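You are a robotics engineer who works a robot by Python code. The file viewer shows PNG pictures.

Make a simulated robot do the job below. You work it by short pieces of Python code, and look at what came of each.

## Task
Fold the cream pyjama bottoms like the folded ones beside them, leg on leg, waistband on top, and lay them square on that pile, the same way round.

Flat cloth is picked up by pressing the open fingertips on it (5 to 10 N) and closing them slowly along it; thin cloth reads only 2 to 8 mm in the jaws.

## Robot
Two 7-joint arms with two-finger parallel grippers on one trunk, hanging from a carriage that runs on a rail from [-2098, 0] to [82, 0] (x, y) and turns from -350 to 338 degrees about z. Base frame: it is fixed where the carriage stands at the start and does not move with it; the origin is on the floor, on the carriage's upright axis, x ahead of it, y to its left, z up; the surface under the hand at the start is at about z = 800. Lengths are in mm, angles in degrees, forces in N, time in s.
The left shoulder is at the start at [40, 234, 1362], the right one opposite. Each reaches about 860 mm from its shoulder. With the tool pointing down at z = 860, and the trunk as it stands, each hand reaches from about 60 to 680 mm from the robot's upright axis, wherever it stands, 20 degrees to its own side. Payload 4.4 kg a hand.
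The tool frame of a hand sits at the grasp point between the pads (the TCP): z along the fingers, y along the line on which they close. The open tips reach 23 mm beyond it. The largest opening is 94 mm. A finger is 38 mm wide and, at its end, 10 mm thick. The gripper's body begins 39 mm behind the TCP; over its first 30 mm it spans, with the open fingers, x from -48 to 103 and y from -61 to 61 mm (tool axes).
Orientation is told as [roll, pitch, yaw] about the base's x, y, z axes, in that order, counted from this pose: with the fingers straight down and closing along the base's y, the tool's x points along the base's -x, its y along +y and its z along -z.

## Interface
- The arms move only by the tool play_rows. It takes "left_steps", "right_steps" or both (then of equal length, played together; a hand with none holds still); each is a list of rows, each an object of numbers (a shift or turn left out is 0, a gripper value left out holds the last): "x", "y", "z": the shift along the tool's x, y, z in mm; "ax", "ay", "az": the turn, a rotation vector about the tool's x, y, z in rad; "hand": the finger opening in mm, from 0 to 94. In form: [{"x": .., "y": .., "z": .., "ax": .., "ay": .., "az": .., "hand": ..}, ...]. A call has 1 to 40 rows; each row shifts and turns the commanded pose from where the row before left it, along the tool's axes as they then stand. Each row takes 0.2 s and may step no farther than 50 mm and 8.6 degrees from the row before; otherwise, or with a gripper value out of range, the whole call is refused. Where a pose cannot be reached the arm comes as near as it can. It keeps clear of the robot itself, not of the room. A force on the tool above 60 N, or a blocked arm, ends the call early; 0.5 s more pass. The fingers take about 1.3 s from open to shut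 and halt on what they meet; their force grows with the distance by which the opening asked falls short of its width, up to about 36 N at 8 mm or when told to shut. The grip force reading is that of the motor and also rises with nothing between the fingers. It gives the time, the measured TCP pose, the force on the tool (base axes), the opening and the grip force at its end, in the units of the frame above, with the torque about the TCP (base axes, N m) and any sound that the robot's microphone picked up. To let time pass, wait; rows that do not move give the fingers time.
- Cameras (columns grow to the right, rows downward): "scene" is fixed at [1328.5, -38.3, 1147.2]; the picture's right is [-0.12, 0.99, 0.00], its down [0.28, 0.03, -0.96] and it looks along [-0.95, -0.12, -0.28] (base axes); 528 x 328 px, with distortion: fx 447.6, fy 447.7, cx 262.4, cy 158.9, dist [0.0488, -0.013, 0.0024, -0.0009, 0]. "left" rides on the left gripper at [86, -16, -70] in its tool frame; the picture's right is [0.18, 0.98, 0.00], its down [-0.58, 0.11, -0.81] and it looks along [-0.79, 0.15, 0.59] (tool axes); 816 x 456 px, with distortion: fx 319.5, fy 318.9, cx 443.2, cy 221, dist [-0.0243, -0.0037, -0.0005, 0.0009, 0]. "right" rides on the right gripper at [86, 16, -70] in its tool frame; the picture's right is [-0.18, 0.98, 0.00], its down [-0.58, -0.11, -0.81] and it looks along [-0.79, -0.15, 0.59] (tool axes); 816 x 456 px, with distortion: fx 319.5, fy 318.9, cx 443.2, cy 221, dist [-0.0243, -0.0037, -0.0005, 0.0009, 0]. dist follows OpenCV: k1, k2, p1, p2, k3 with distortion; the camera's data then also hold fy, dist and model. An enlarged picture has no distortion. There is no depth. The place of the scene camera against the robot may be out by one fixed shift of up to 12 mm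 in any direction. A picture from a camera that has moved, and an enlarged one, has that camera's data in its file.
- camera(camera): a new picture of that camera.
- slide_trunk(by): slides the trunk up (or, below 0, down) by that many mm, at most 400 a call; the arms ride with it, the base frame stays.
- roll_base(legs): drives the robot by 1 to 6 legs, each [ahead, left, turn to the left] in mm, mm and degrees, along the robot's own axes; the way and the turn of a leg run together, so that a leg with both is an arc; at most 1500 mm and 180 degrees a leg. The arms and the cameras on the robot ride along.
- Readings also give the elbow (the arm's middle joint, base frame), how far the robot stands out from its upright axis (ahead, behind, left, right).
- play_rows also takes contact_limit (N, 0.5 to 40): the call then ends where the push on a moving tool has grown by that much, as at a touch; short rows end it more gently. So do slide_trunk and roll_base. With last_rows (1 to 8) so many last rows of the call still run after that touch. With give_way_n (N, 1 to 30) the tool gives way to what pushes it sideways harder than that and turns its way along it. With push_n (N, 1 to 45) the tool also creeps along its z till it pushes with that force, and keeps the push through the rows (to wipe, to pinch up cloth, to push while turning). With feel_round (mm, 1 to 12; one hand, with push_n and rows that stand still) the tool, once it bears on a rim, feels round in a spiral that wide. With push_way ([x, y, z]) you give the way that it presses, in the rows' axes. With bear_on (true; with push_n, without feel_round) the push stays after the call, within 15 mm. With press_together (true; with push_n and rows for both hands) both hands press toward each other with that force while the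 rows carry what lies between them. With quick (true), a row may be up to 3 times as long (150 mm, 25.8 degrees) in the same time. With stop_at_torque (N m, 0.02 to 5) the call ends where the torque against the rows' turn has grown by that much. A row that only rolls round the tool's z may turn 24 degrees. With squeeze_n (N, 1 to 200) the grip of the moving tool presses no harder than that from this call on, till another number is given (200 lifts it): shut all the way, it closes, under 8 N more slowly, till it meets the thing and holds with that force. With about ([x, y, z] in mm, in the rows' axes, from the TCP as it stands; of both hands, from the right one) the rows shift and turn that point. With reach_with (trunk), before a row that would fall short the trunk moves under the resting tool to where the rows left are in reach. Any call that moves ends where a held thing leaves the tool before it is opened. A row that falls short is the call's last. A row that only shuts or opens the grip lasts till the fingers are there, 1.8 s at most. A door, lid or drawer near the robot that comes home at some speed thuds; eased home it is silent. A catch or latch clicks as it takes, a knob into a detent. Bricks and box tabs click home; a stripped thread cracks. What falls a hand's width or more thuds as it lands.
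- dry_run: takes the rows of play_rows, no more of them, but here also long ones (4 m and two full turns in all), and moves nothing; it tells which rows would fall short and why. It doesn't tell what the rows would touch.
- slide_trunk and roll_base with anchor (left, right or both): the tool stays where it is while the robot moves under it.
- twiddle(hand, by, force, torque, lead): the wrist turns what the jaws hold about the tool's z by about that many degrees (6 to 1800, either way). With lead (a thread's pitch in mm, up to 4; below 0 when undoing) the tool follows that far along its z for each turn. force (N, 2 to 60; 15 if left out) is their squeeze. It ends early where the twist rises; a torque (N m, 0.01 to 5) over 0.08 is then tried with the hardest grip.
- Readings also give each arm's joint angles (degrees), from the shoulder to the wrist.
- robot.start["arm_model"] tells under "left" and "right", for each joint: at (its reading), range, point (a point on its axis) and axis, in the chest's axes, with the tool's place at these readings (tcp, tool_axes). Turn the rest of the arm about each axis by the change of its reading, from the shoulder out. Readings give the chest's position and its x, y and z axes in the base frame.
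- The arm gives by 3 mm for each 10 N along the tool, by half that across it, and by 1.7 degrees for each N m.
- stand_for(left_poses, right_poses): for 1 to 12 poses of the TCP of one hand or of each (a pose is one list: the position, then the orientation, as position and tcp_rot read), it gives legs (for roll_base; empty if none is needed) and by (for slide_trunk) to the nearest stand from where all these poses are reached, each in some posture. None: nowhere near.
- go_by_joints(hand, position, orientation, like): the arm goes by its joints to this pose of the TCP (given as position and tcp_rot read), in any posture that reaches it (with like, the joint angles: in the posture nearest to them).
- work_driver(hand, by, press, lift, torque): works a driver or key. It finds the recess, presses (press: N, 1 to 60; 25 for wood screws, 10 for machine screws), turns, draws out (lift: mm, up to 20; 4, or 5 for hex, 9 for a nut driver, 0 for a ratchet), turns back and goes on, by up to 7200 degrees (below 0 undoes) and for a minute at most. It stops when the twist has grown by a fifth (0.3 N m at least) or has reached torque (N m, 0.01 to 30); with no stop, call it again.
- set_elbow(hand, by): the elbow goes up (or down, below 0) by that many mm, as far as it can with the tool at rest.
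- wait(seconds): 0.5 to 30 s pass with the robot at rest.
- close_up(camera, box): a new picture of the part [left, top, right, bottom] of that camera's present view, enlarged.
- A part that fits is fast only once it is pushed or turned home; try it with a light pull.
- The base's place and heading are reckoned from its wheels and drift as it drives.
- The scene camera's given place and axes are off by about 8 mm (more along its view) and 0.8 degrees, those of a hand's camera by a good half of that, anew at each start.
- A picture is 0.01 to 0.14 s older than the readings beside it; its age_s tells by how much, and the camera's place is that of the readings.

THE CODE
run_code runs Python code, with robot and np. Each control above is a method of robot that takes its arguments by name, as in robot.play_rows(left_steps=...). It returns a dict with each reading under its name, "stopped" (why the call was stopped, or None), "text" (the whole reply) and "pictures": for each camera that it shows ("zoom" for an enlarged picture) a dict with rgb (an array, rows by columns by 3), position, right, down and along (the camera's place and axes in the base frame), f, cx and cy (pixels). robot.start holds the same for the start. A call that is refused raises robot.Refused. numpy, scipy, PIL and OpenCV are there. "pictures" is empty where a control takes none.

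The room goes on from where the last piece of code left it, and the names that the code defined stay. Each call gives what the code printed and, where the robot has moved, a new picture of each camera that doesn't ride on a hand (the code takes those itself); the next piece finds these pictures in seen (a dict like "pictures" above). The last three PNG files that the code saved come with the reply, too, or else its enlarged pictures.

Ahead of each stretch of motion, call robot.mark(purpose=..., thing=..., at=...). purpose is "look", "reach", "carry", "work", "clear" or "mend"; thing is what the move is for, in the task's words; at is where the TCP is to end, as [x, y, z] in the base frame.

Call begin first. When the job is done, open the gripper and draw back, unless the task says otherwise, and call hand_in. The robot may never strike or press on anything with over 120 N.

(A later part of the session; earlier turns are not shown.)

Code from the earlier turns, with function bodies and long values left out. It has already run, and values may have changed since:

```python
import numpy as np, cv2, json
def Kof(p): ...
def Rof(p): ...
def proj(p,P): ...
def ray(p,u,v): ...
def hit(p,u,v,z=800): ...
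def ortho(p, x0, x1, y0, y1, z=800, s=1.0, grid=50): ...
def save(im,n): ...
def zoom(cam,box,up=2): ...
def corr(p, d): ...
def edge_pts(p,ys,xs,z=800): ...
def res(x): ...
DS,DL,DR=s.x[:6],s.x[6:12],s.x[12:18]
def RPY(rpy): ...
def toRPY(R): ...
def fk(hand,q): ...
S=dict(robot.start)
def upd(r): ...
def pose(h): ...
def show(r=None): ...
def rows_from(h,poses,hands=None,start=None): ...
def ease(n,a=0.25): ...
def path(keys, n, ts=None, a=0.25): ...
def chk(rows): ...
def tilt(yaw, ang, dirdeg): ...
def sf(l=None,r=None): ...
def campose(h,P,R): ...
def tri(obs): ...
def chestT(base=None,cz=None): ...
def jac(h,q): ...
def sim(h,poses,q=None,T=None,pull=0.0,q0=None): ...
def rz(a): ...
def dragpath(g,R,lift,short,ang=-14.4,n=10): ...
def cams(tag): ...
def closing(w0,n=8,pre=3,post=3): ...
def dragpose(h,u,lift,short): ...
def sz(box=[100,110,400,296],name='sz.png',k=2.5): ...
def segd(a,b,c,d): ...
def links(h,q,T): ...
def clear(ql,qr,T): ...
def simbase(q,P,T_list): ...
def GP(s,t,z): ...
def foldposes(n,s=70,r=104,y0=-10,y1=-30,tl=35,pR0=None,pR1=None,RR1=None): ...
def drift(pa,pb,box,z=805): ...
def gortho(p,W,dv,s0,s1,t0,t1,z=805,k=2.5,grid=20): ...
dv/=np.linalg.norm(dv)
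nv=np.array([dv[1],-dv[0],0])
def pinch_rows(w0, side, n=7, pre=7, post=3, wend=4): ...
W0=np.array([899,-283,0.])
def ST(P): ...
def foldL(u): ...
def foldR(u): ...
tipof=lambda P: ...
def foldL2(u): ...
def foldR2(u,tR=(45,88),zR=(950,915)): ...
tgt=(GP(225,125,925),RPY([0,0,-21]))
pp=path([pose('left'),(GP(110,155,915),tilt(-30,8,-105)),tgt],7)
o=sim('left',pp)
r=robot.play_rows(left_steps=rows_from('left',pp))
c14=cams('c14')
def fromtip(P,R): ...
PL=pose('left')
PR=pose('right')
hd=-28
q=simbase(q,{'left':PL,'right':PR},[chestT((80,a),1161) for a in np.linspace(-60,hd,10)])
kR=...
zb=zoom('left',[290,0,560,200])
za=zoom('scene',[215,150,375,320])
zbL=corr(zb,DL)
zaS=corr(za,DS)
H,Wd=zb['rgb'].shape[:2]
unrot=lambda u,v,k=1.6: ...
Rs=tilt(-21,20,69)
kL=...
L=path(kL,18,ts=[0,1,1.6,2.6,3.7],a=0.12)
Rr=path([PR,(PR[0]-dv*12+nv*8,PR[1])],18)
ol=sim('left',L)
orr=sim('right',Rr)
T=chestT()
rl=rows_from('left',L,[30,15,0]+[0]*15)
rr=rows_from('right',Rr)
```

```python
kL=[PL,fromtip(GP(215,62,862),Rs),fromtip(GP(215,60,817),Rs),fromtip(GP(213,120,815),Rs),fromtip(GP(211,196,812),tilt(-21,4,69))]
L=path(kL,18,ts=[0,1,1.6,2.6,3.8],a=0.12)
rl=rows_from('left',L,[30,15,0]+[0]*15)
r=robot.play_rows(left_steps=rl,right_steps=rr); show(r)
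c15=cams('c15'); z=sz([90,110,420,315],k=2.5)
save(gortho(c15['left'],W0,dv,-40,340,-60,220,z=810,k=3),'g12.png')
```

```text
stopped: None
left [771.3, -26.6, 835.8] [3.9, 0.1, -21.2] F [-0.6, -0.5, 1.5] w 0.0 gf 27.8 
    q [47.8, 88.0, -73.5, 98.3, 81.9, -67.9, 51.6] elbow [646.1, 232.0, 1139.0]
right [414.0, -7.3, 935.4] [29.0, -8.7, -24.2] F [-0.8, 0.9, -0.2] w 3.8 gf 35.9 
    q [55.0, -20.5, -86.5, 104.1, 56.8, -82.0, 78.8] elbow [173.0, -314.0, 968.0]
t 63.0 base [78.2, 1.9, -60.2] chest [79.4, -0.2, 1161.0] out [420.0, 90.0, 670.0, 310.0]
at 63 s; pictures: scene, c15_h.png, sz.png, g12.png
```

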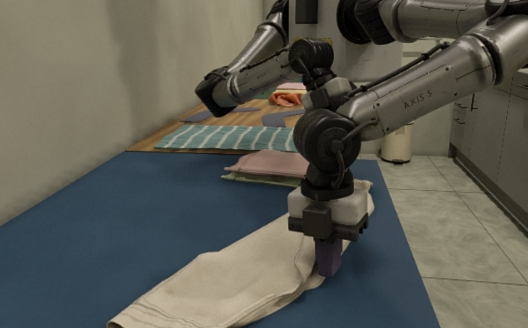

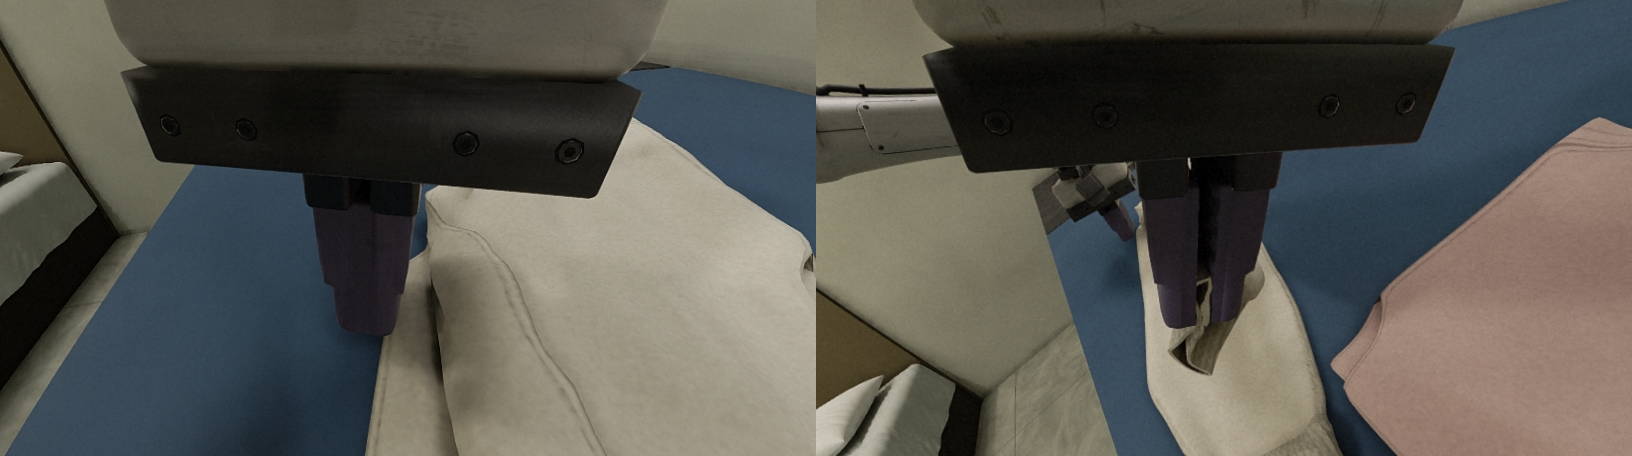

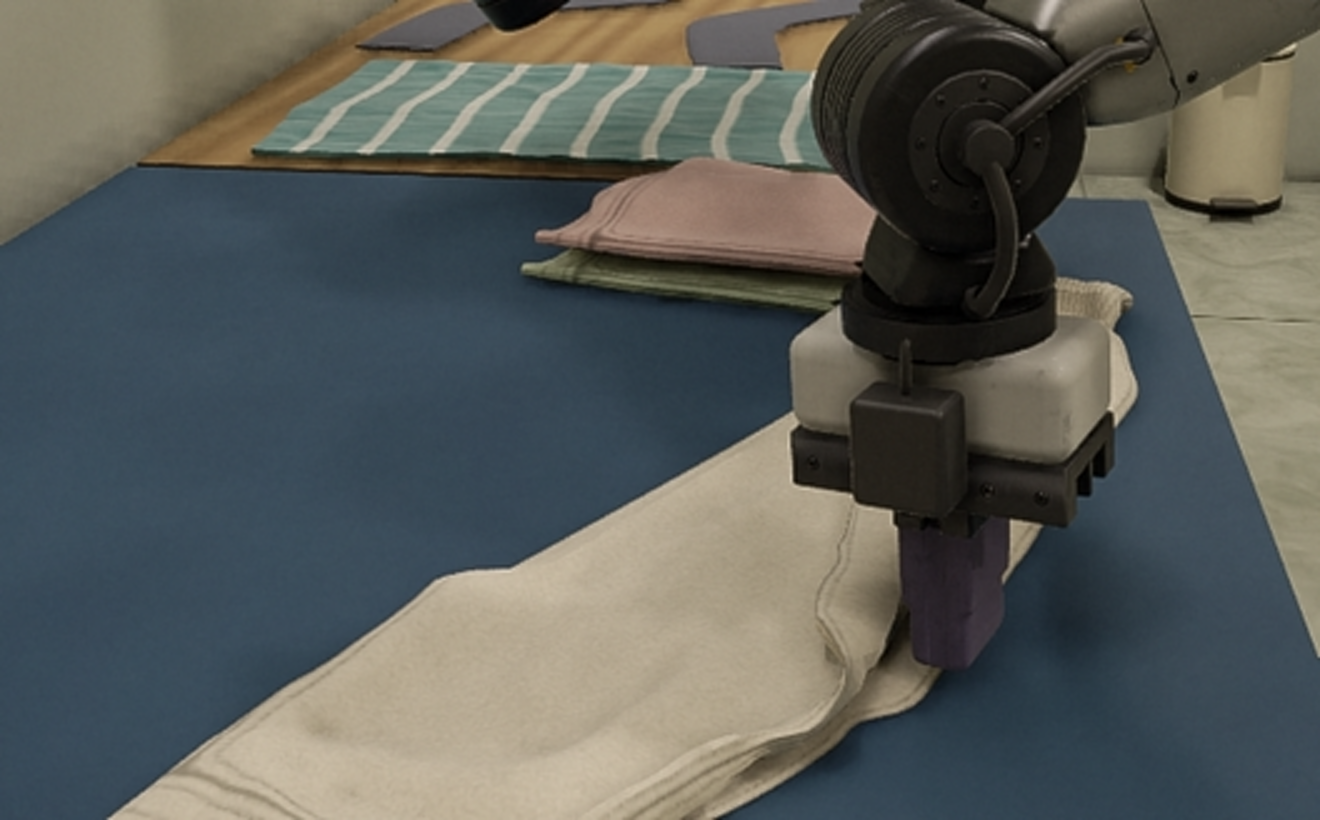

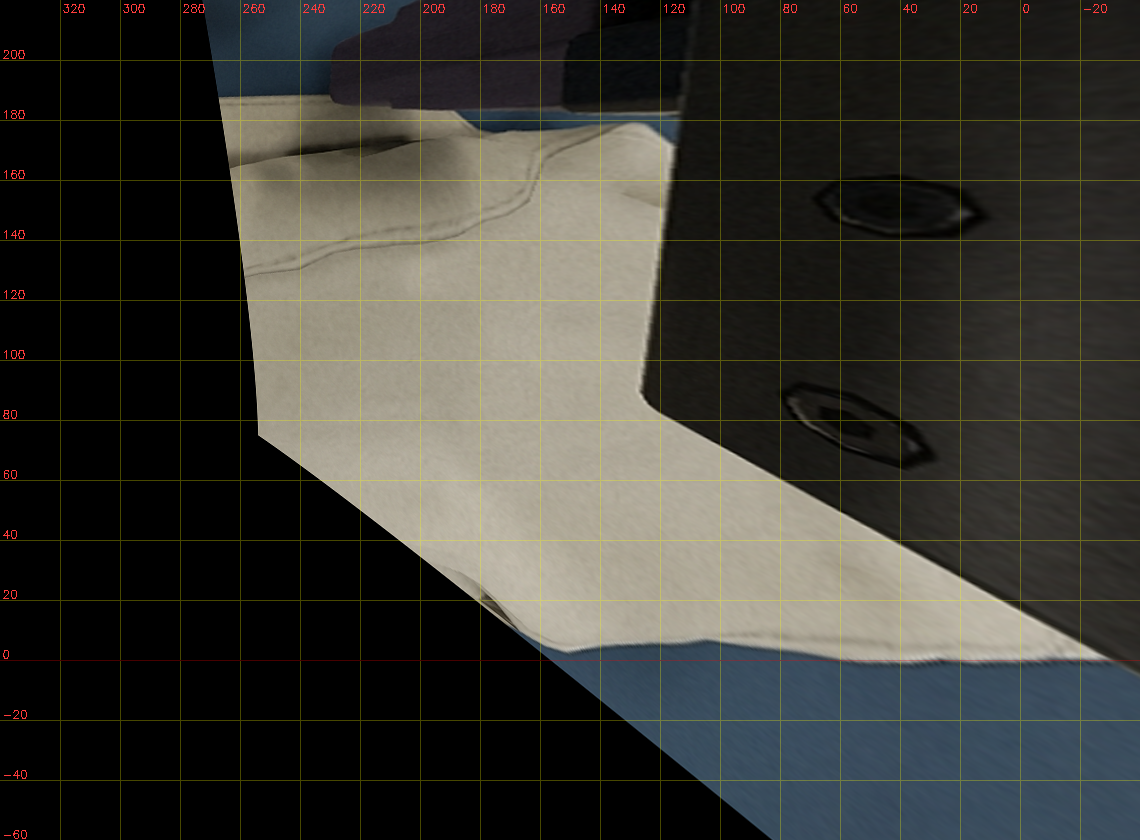

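```python
PL=pose('left'); PR=pose('right')
park=(np.array([715,190,960.]),tilt(-95,12,-105))
L=path([PL,(PL[0]+nv*25+[0,0,45],RPY([0,0,-30])),park],12)
ol=sim('left',L); print(ol[-1],clear(ol[-1][0],S['right_joint angles'],chestT()))
kR=[PR,fromtip(GP(548,130,925),tilt(-21,0,0)),fromtip(GP(552,170,900),tilt(-21,20,-111)),fromtip(GP(566,140,860),tilt(-21,25,-111)),fromtip(GP(574,110,830),tilt(-21,25,-111))]
for hd in (-10,0,8):
    q={'left':ol[-1][0],'right':np.array(S['right_joint angles'])}
    ey=[]
    for a in np.linspace(-60,hd,10):
        T=chestT((80,a),1161); q=simbase(q,{'left':park,'right':PR},[T]); ey.append(links('right',q['right'],T)[1].round())
    print(hd,q,clear(q['left'],q['right'],T),ey[-1],min(e[1] for e in ey))
    Rr=path(kR,12); orr=sim('right',Rr,q=q['right'],T=T)
    for i in range(1,12,2): print('  ',Rr[i][0].round(),orr[i][0].round(),orr[i][1].round(),round(orr[i][2],1),clear(q['left'],orr[i][0],T))
```

```text
(array([ 61.59, 128.46, -89.55, 111.8 , 111.53, -58.46, -59.45]), array([ 484.51,  394.41, 1260.39]), np.float64(9.741566842450574e-05)) (184, 279)
-10 {'left': array([ 70.92,  46.1 , -66.25,  83.37,  86.25, -92.08, -50.54]), 'right': array([ 52.03,  17.03, -72.71, 132.84,  43.97, -93.38, 110.58])} (361, 294) [ 355. -369.  943.] -369.0
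   [418.  -1. 942.] [ 55.  14. -72. 129.  50. -99. 111.] [ 373. -349.  955.] 0.0 (354, 303)
   [426.  16. 947.] [  59.    6.  -72.  120.   60. -108.  112.] [ 398. -306.  976.] 0.0 (330, 328)
   [435.  40. 947.] [  63.   -1.  -75.  108.   69. -115.  113.] [ 416. -259.  997.] 0.0 (300, 356)
   [445.  76. 929.] [  70.  -10.  -84.   93.   77. -115.  113.] [ 433. -203. 1040.] 0.2 (243, 374)
   [421.  55. 877.] [  68.   -9.  -92.   93.   79. -115.  115.] [ 427. -207. 1023.] 0.1 (261, 371)
   [405.  33. 851.] [  66.   -6.  -95.   97.   77. -113.  117.] [ 421. -230. 1007.] 0.0 (283, 367)
0 {'left': array([ 74.75,  30.12, -69.08,  71.47,  84.28, -93.13, -56.17]), 'right': array([ 49.79,  25.15, -70.02, 139.42,  41.82, -95.96, 117.08])} (361, 294) [ 395. -367.  942.] -369.0
   [418.  -1. 942.] [  53.   22.  -69.  136.   49. -101.  118.] [ 412. -346.  953.] 0.0 (354, 303)
   [426.  16. 947.] [  57.   15.  -69.  127.   61. -110.  119.] [ 436. -302.  969.] 0.0 (337, 328)
   [435.  40. 947.] [  62.    8.  -73.  115.   71. -115.  121.] [ 456. -258.  995.] 0.1 (301, 361)
   [445.  76. 929.] [  70.    0.  -82.  100.   79. -115.  121.] [ 472. -203. 1034.] 0.1 (228, 389)
   [421.  55. 877.] [  67.    1.  -90.  100.   81. -115.  123.] [ 466. -207. 1016.] 0.0 (248, 385)
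   [405.  33. 851.] [  65.    4.  -93.  104.   78. -113.  124.] [ 459. -229. 1000.] 0.0 (283, 377)
8 {'left': array([ 77.31,  16.97, -71.03,  59.83,  83.27, -93.1 , -62.26]), 'right': array([ 47.52,  31.86, -67.87, 144.  ,  40.1 , -97.84, 122.41])} (358, 298) [ 428. -363.  945.] -369.0
   [418.  -1. 942.] [  51.   29.  -67.  142.   48. -103.  123.] [ 444. -341.  953.] 0.0 (354, 303)
   [426.  16. 947.] [  55.   22.  -66.  133.   61. -111.  124.] [ 466. -296.  966.] 0.0 (337, 328)
   [435.  40. 947.] [  61.   16.  -71.  121.   73. -115.  127.] [ 488. -254.  994.] 0.2 (284, 362)
   [445.  76. 929.] [  69.    8.  -81.  106.   81. -115.  127.] [ 503. -200. 1029.] 0.1 (210, 397)
   [421.  55. 877.] [  66.    9.  -88.  106.   82. -115.  129.] [ 496. -204. 1010.] 0.0 (230, 392)
   [405.  33. 851.] [  63.   12.  -91.  110.   79. -113.  130.] [ 489. -225.  994.] 0.0 (265, 382)
at 63 s; pictures: none, as the robot has not moved
```

```python
rl=rows_from('left',L,[None]*4+list(np.linspace(10,70,8))); print(chk(rl)); d=robot.dry_run(left_steps=rl); print(d['text'])
robot.mark(purpose='clear',thing='cream pyjama bottoms',at=park[0].tolist())
r=robot.play_rows(left_steps=rl); show(r)
robot.mark(purpose='work',thing='cream pyjama bottoms, cuff on cuff',at=[405,33,851])
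r=robot.roll_base(legs=[[0,0,50]],anchor='both'); show(r)
c16=cams('c16'); z=sz([90,110,420,315],k=2.5)
save(gortho(c16['left'],W0,dv,-40,660,-20,260,z=810,k=2.2),'g12.png')
```

```text
(np.float64(28.2), np.float64(7.7))
every row is in reach
stopped: None
left [714.2, 189.8, 959.6] [-1.9, -11.8, -95.1] F [1.1, -2.1, 1.3] w 70.4 gf 0.1 
    q [63.5, 128.5, -90.2, 112.0, 110.3, -59.5, -58.9] elbow [483.0, 398.0, 1254.0]
right [414.0, -7.4, 935.3] [29.0, -8.7, -24.3] F [-0.5, 1.5, 0.1] w 3.8 gf 36.3 
    q [55.0, -20.5, -86.5, 104.1, 56.8, -82.0, 78.8] elbow [173.0, -314.0, 968.0]
t 66.1 base [78.2, 1.9, -60.2] chest [79.5, -0.2, 1161.3] out [400.0, 230.0, 720.0, 310.0]
stopped: None
left [715.3, 187.3, 959.6] [-1.8, -11.8, -94.8] F [0.4, 1.2, 2.0] w 70.4 gf 0.1 
    q [72.1, 47.3, -68.5, 84.1, 87.3, -90.5, -50.0] elbow [470.0, 425.0, 1087.0]
right [413.9, -8.9, 935.4] [29.2, -8.7, -24.6] F [-2.0, 0.4, -0.2] w 3.8 gf 36.4 
    q [51.7, 16.7, -72.5, 132.6, 43.8, -93.3, 110.1] elbow [350.1, -370.0, 941.0]
t 73.7 base [78.3, -1.2, -10.3] chest [79.5, -0.1, 1161.1] out [650.0, 90.0, 570.0, 390.0]
at 74 s; pictures: scene, c16_h.png, sz.png, g12.png
```

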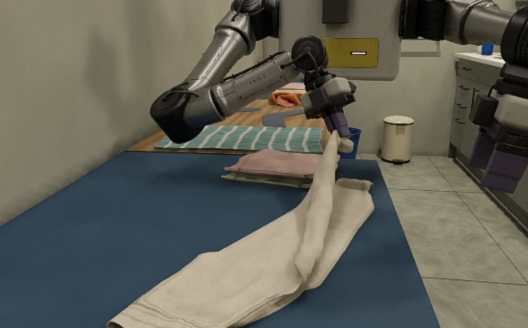

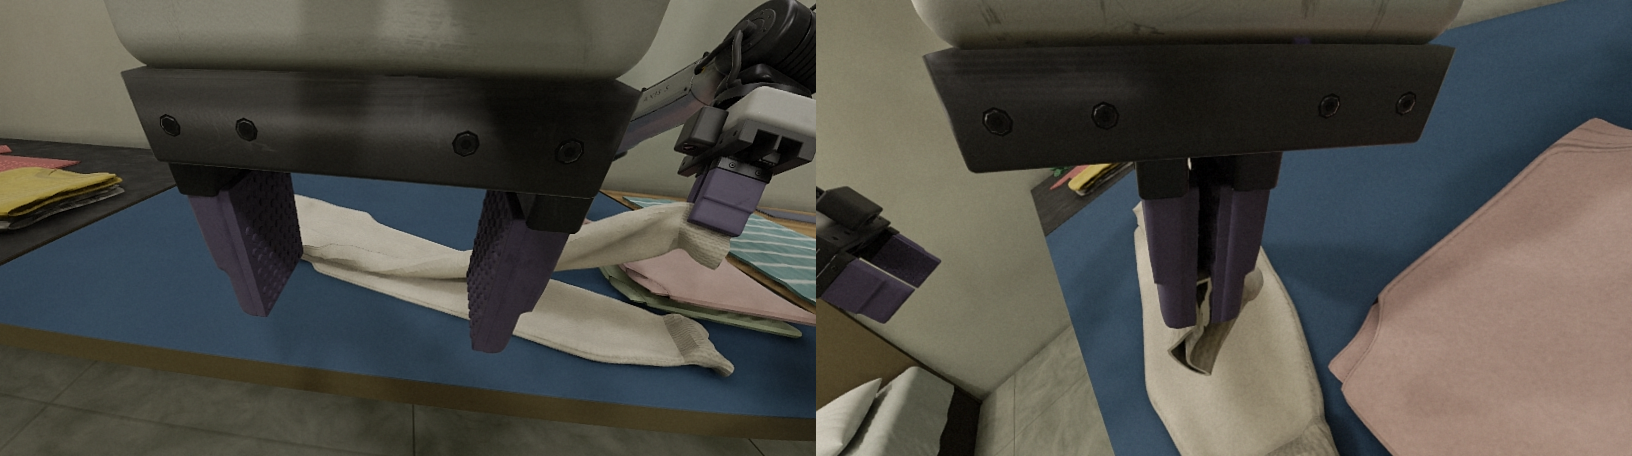

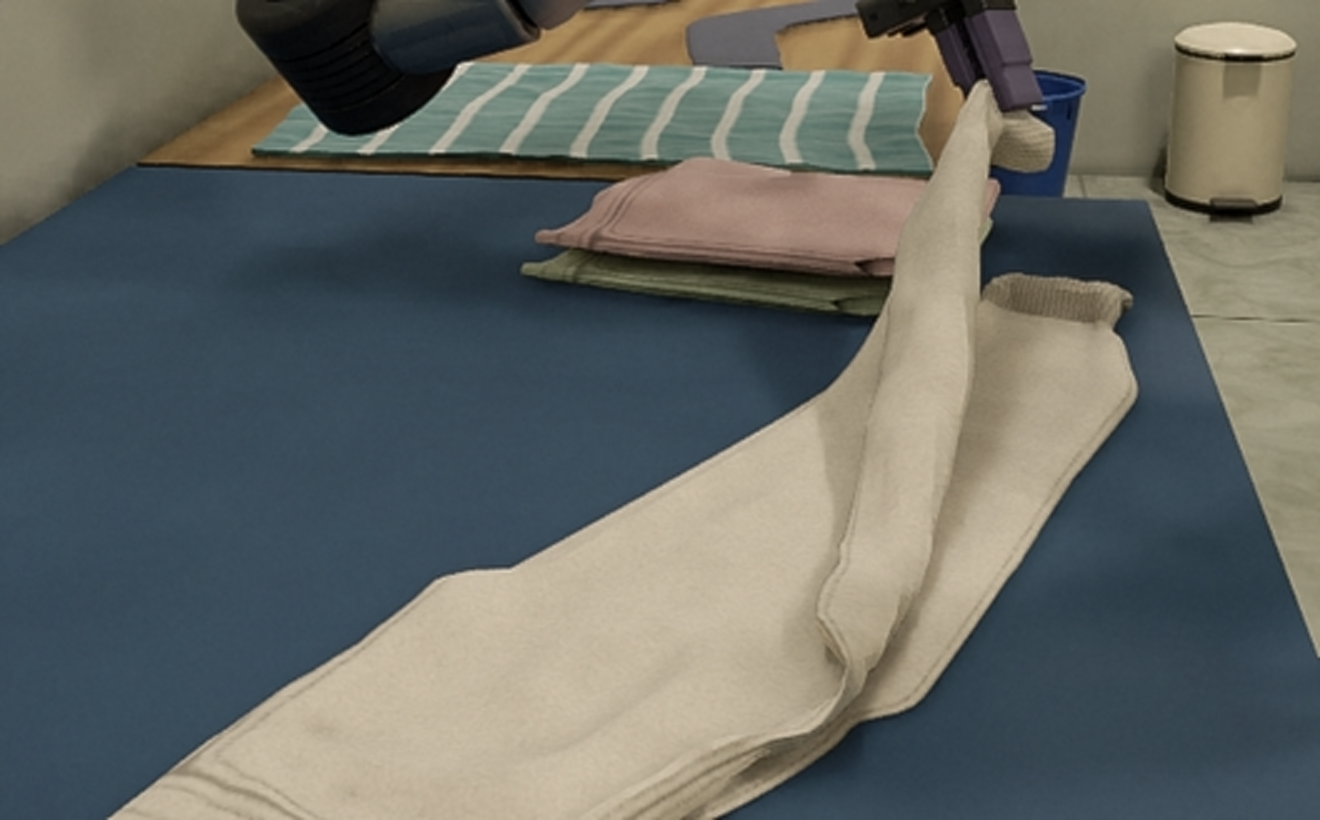

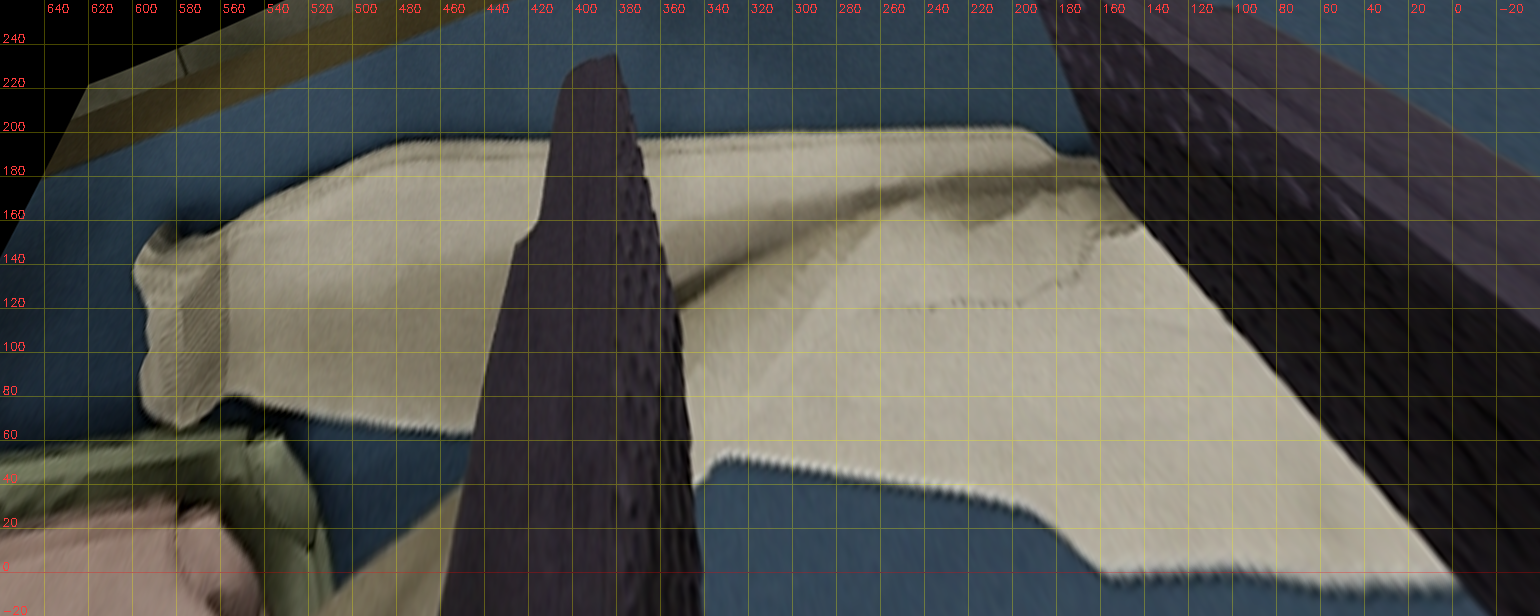

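```python
PR=pose('right'); print(ST(tipof(PR)))
kR=[PR,fromtip(GP(551,135,915),tilt(-21,0,0)),fromtip(GP(556,180,885),tilt(-21,28,-111))]
Rr=path(kR,11); orr=sim('right',Rr)
for i in range(0,11,2): print('  ',Rr[i][0].round(),orr[i][0].round(),orr[i][1].round(),round(orr[i][2],1),clear(S['left_joint angles'],orr[i][0],chestT()))
rr=rows_from('right',Rr); print(chk(rr)); d=robot.dry_run(right_steps=rr); print(d['text'])
if d['text'].strip()=='every row is in reach':
    r=robot.play_rows(right_steps=rr); show(r)
    c17=cams('c17'); z=sz([90,110,420,315],k=2.5)
    save(gortho(c17['left'],W0,dv,-40,660,-20,260,z=808,k=2.2),'g12.png')
```

```text
[547.03  95.06]
   [415.  -6. 936.] [ 53.  15. -73. 131.  46. -95. 110.] [ 356. -363.  944.] 0.0 (358, 297)
   [422.  10. 938.] [  56.    9.  -73.  124.   54. -103.  111.] [ 381. -326.  960.] 0.0 (340, 314)
   [429.  31. 938.] [  59.    2.  -74.  114.   63. -111.  111.] [ 401. -281.  978.] 0.0 (313, 342)
   [437.  54. 934.] [  65.   -5.  -79.  102.   71. -115.  113.] [ 419. -238. 1010.] 0.2 (280, 362)
   [443.  79. 917.] [  71.  -13.  -88.   88.   80. -115.  112.] [ 431. -191. 1048.] 0.2 (233, 375)
   [447.  93. 905.] [  74.  -17.  -94.   80.   84. -115.  111.] [ 430. -160. 1064.] 0.1 (208, 374)
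(np.float64(16.2), np.float64(6.5))
every row is in reach
stopped: None
left [715.2, 187.3, 959.7] [-1.8, -11.8, -94.9] F [0.0, 1.0, 1.6] w 70.4 gf 0.1 
    q [72.1, 47.3, -68.5, 84.1, 87.3, -90.6, -50.0] elbow [470.0, 425.0, 1087.0]
right [446.7, 92.5, 905.3] [-28.0, 0.1, -21.2] F [2.2, -1.7, 0.9] w 3.6 gf 35.6 
    q [84.2, -18.8, -103.3, 80.1, 96.3, -104.0, 110.6] elbow [439.0, -154.0, 1119.0]
t 76.3 base [78.3, -1.2, -10.3] chest [79.5, -0.1, 1161.0] out [650.0, 90.0, 570.0, 310.0]
at 77 s; pictures: scene, c17_h.png, sz.png, g12.png
```

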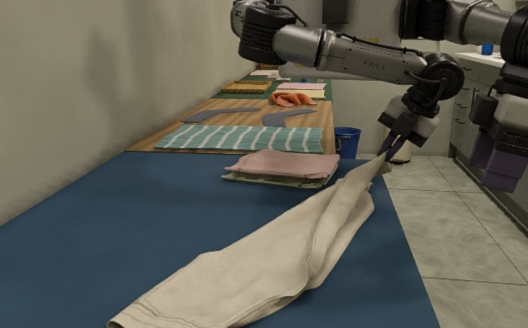

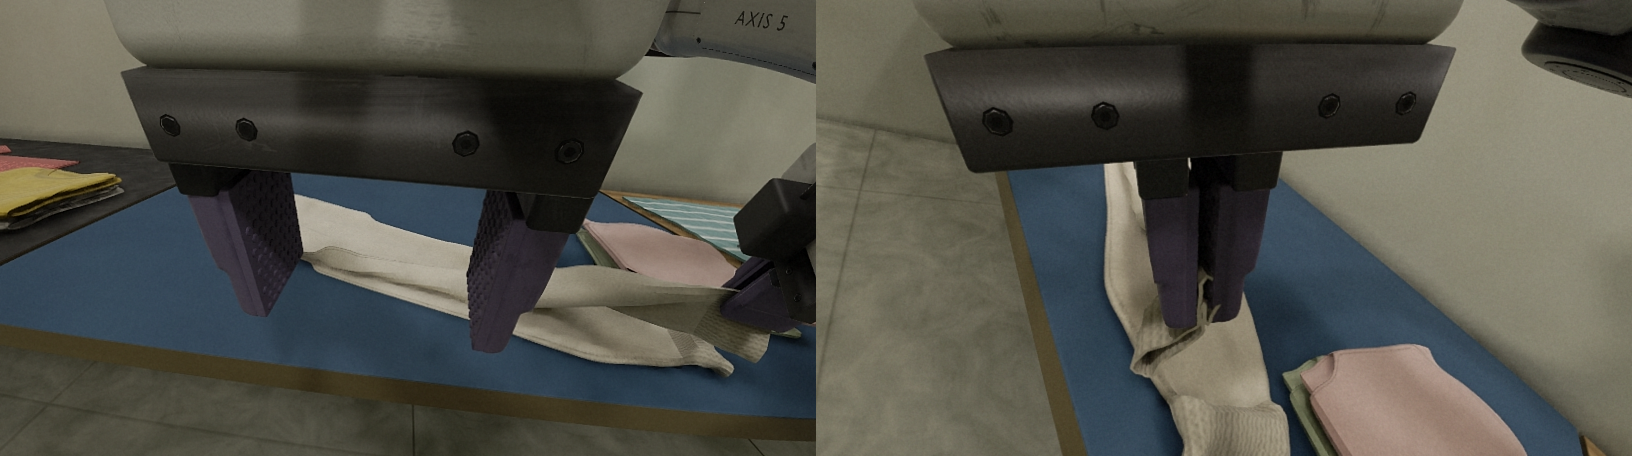

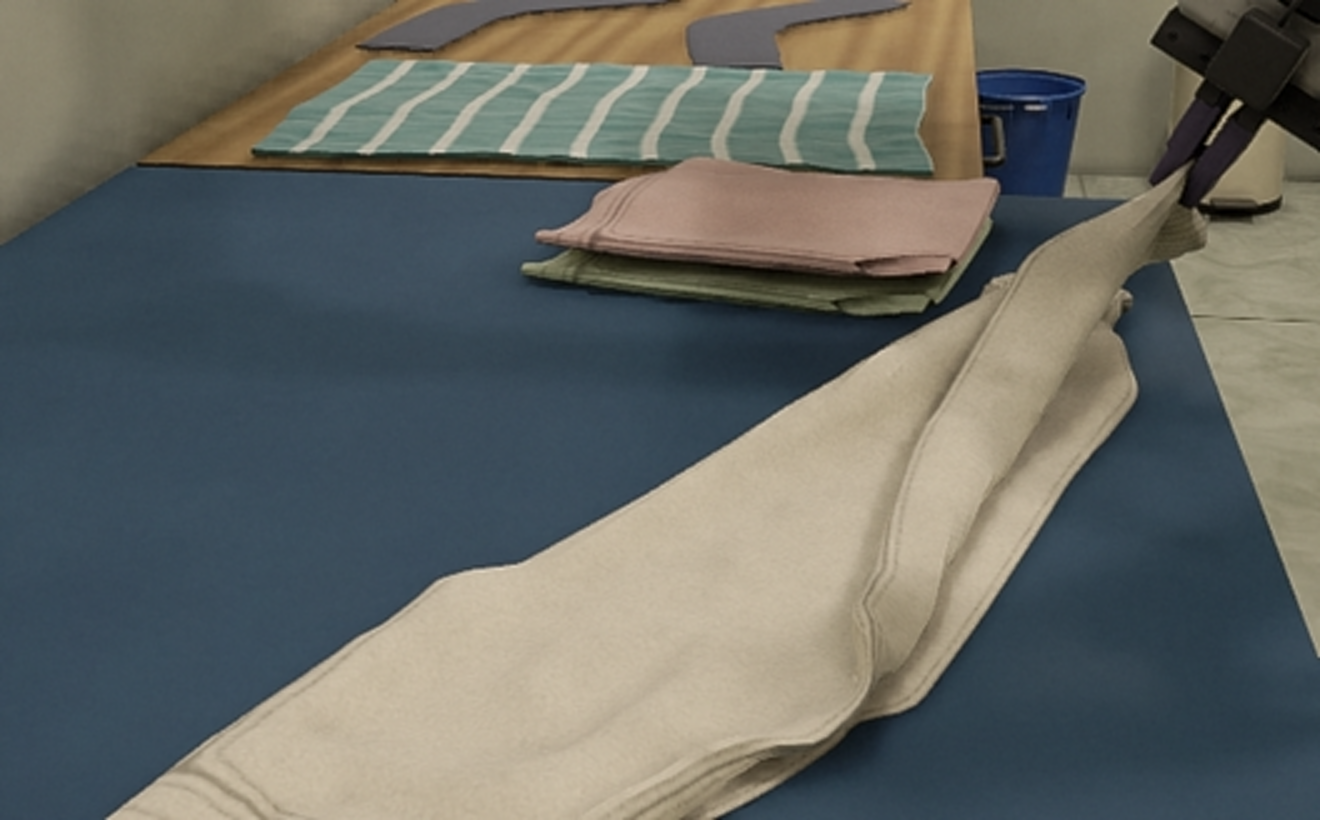

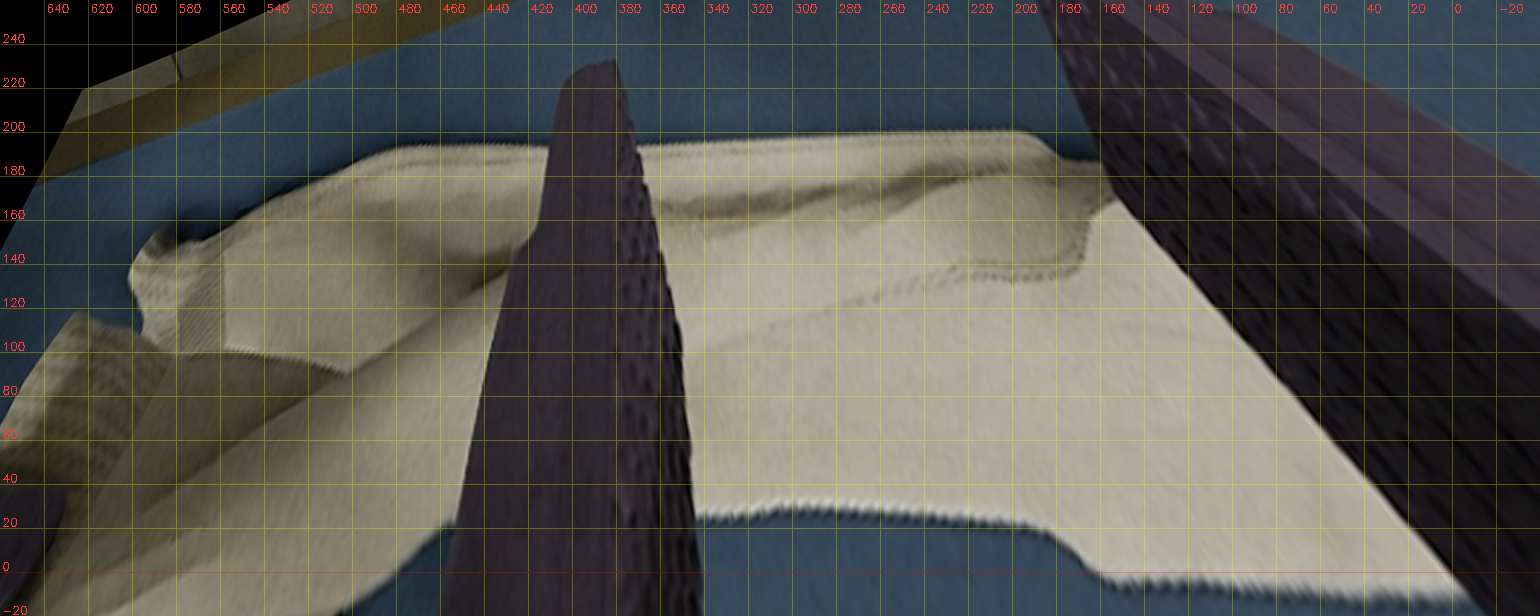

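```python
PR=pose('right')
Rr=path([PR,fromtip(GP(556,190,842),tilt(-21,32,-111))],6)
rr=rows_from('right',Rr); print(chk(rr)); d=robot.dry_run(right_steps=rr); print(d['text'])
if d['text'].strip()=='every row is in reach':
    r=robot.play_rows(right_steps=rr); show(r)
    c17=cams('c17'); z=sz([90,110,420,315],k=2.5)
    save(gortho(c17['left'],W0,dv,-40,660,-20,260,z=808,k=2.2),'g12.png')
```

```text
(np.float64(9.2), np.float64(0.8))
every row is in reach
stopped: None
left [715.2, 187.3, 959.8] [-1.8, -11.8, -94.9] F [0.3, 0.6, 1.5] w 70.4 gf 0.1 
    q [72.1, 47.3, -68.5, 84.1, 87.3, -90.6, -50.0] elbow [470.0, 425.0, 1087.0]
right [451.2, 103.5, 861.8] [-31.8, -0.1, -20.9] F [0.3, -1.1, 1.2] w 3.6 gf 36.5 
    q [79.6, -23.2, -107.9, 71.0, 94.1, -104.6, 106.6] elbow [427.0, -126.0, 1092.0]
t 78.2 base [78.3, -1.2, -10.3] chest [79.5, -0.1, 1161.0] out [650.0, 90.0, 570.0, 310.0]
at 78 s; pictures: scene, c17_h.png, sz.png, g12.png
```

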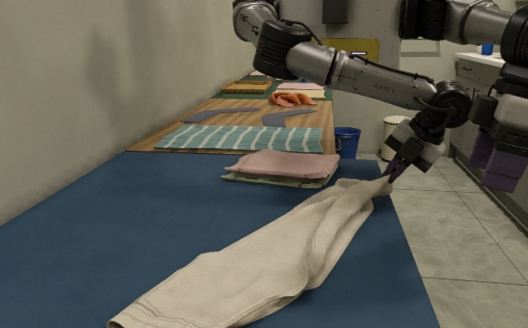

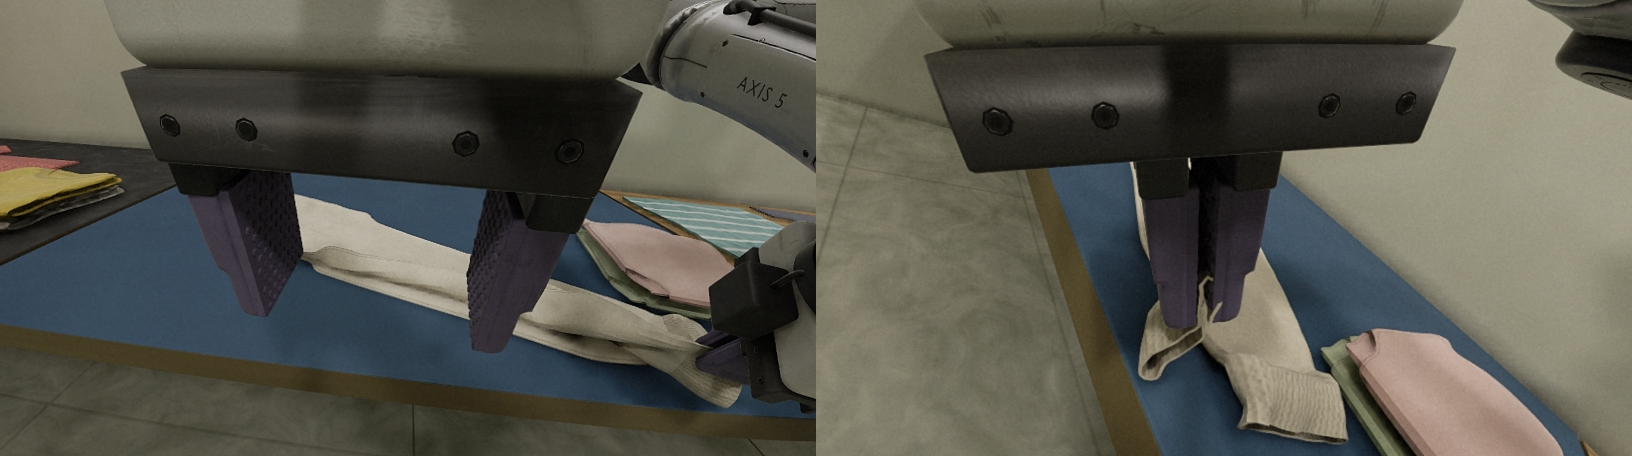

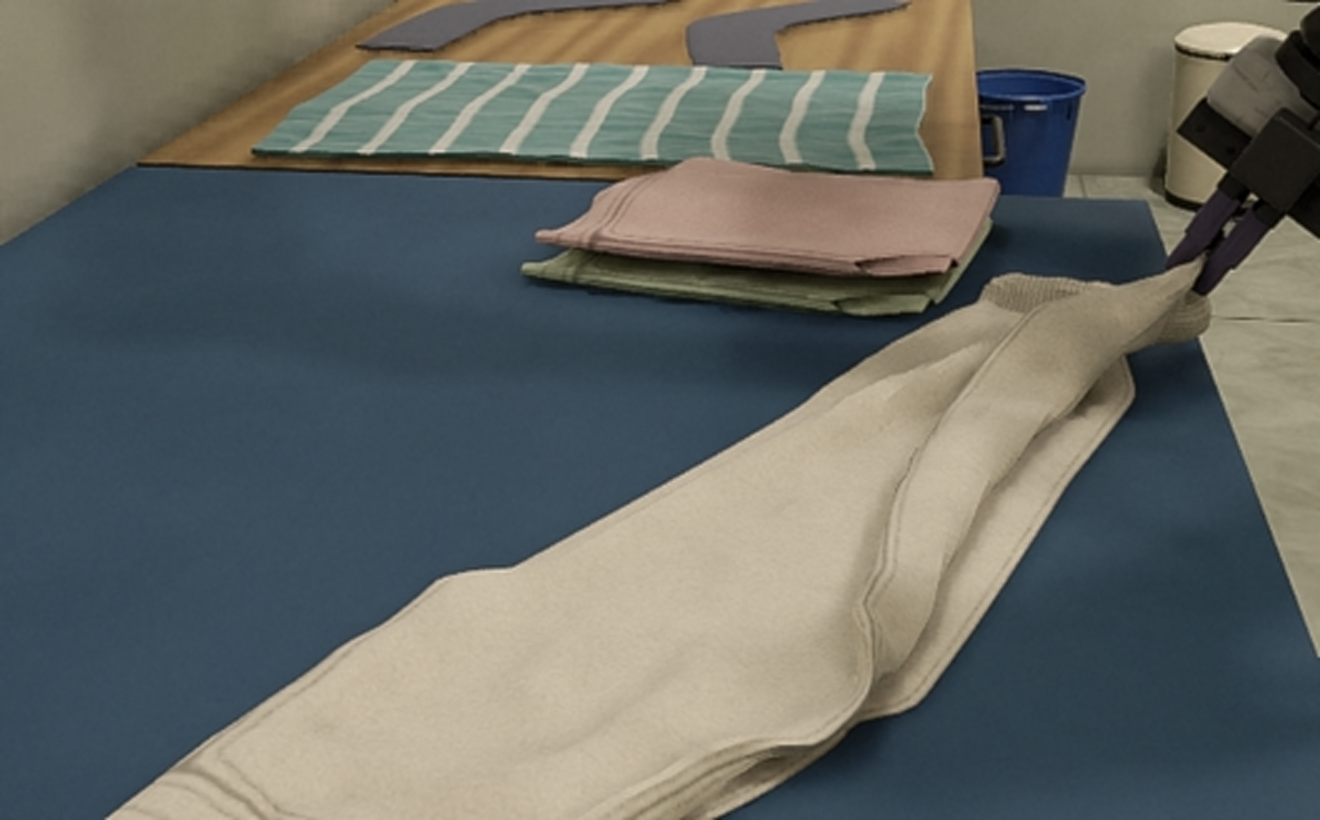

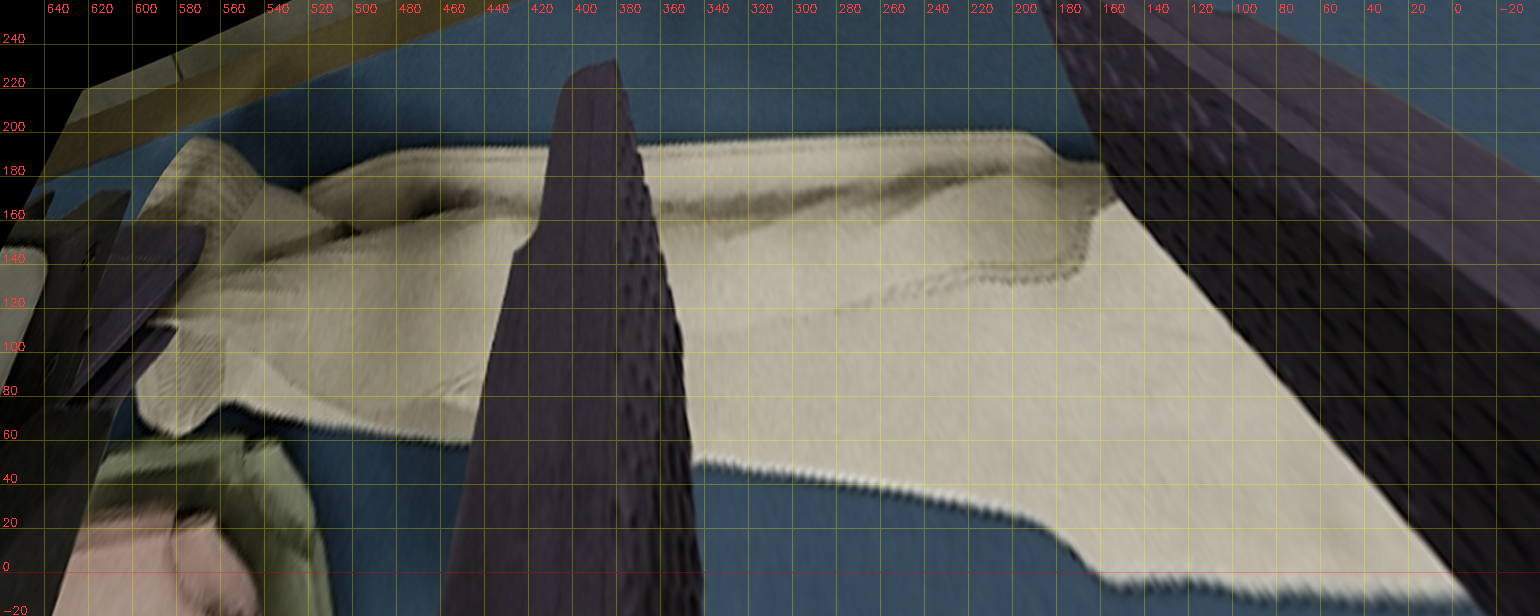

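```python
za=zoom('scene',[280,160,420,300]); save(cv2.resize(za['rgb'],None,fx=3,fy=3,interpolation=cv2.INTER_CUBIC),'za.png')
zb=zoom('left',[50,40,310,200]); zb2=zoom('left',[300,110,560,255])
save(np.vstack([cv2.resize(zb['rgb'][::-1,::-1],None,fx=1.6,fy=1.6),cv2.resize(zb2['rgb'][::-1,::-1],None,fx=1.6,fy=1.6)]),'zb.png')
zr_=zoom('right',[250,0,570,230]); save(cv2.resize(zr_['rgb'][::-1,::-1],None,fx=1.6,fy=1.6),'zr.png')
```

```text
at 78 s; pictures: za.png, zb.png, zr.png
```

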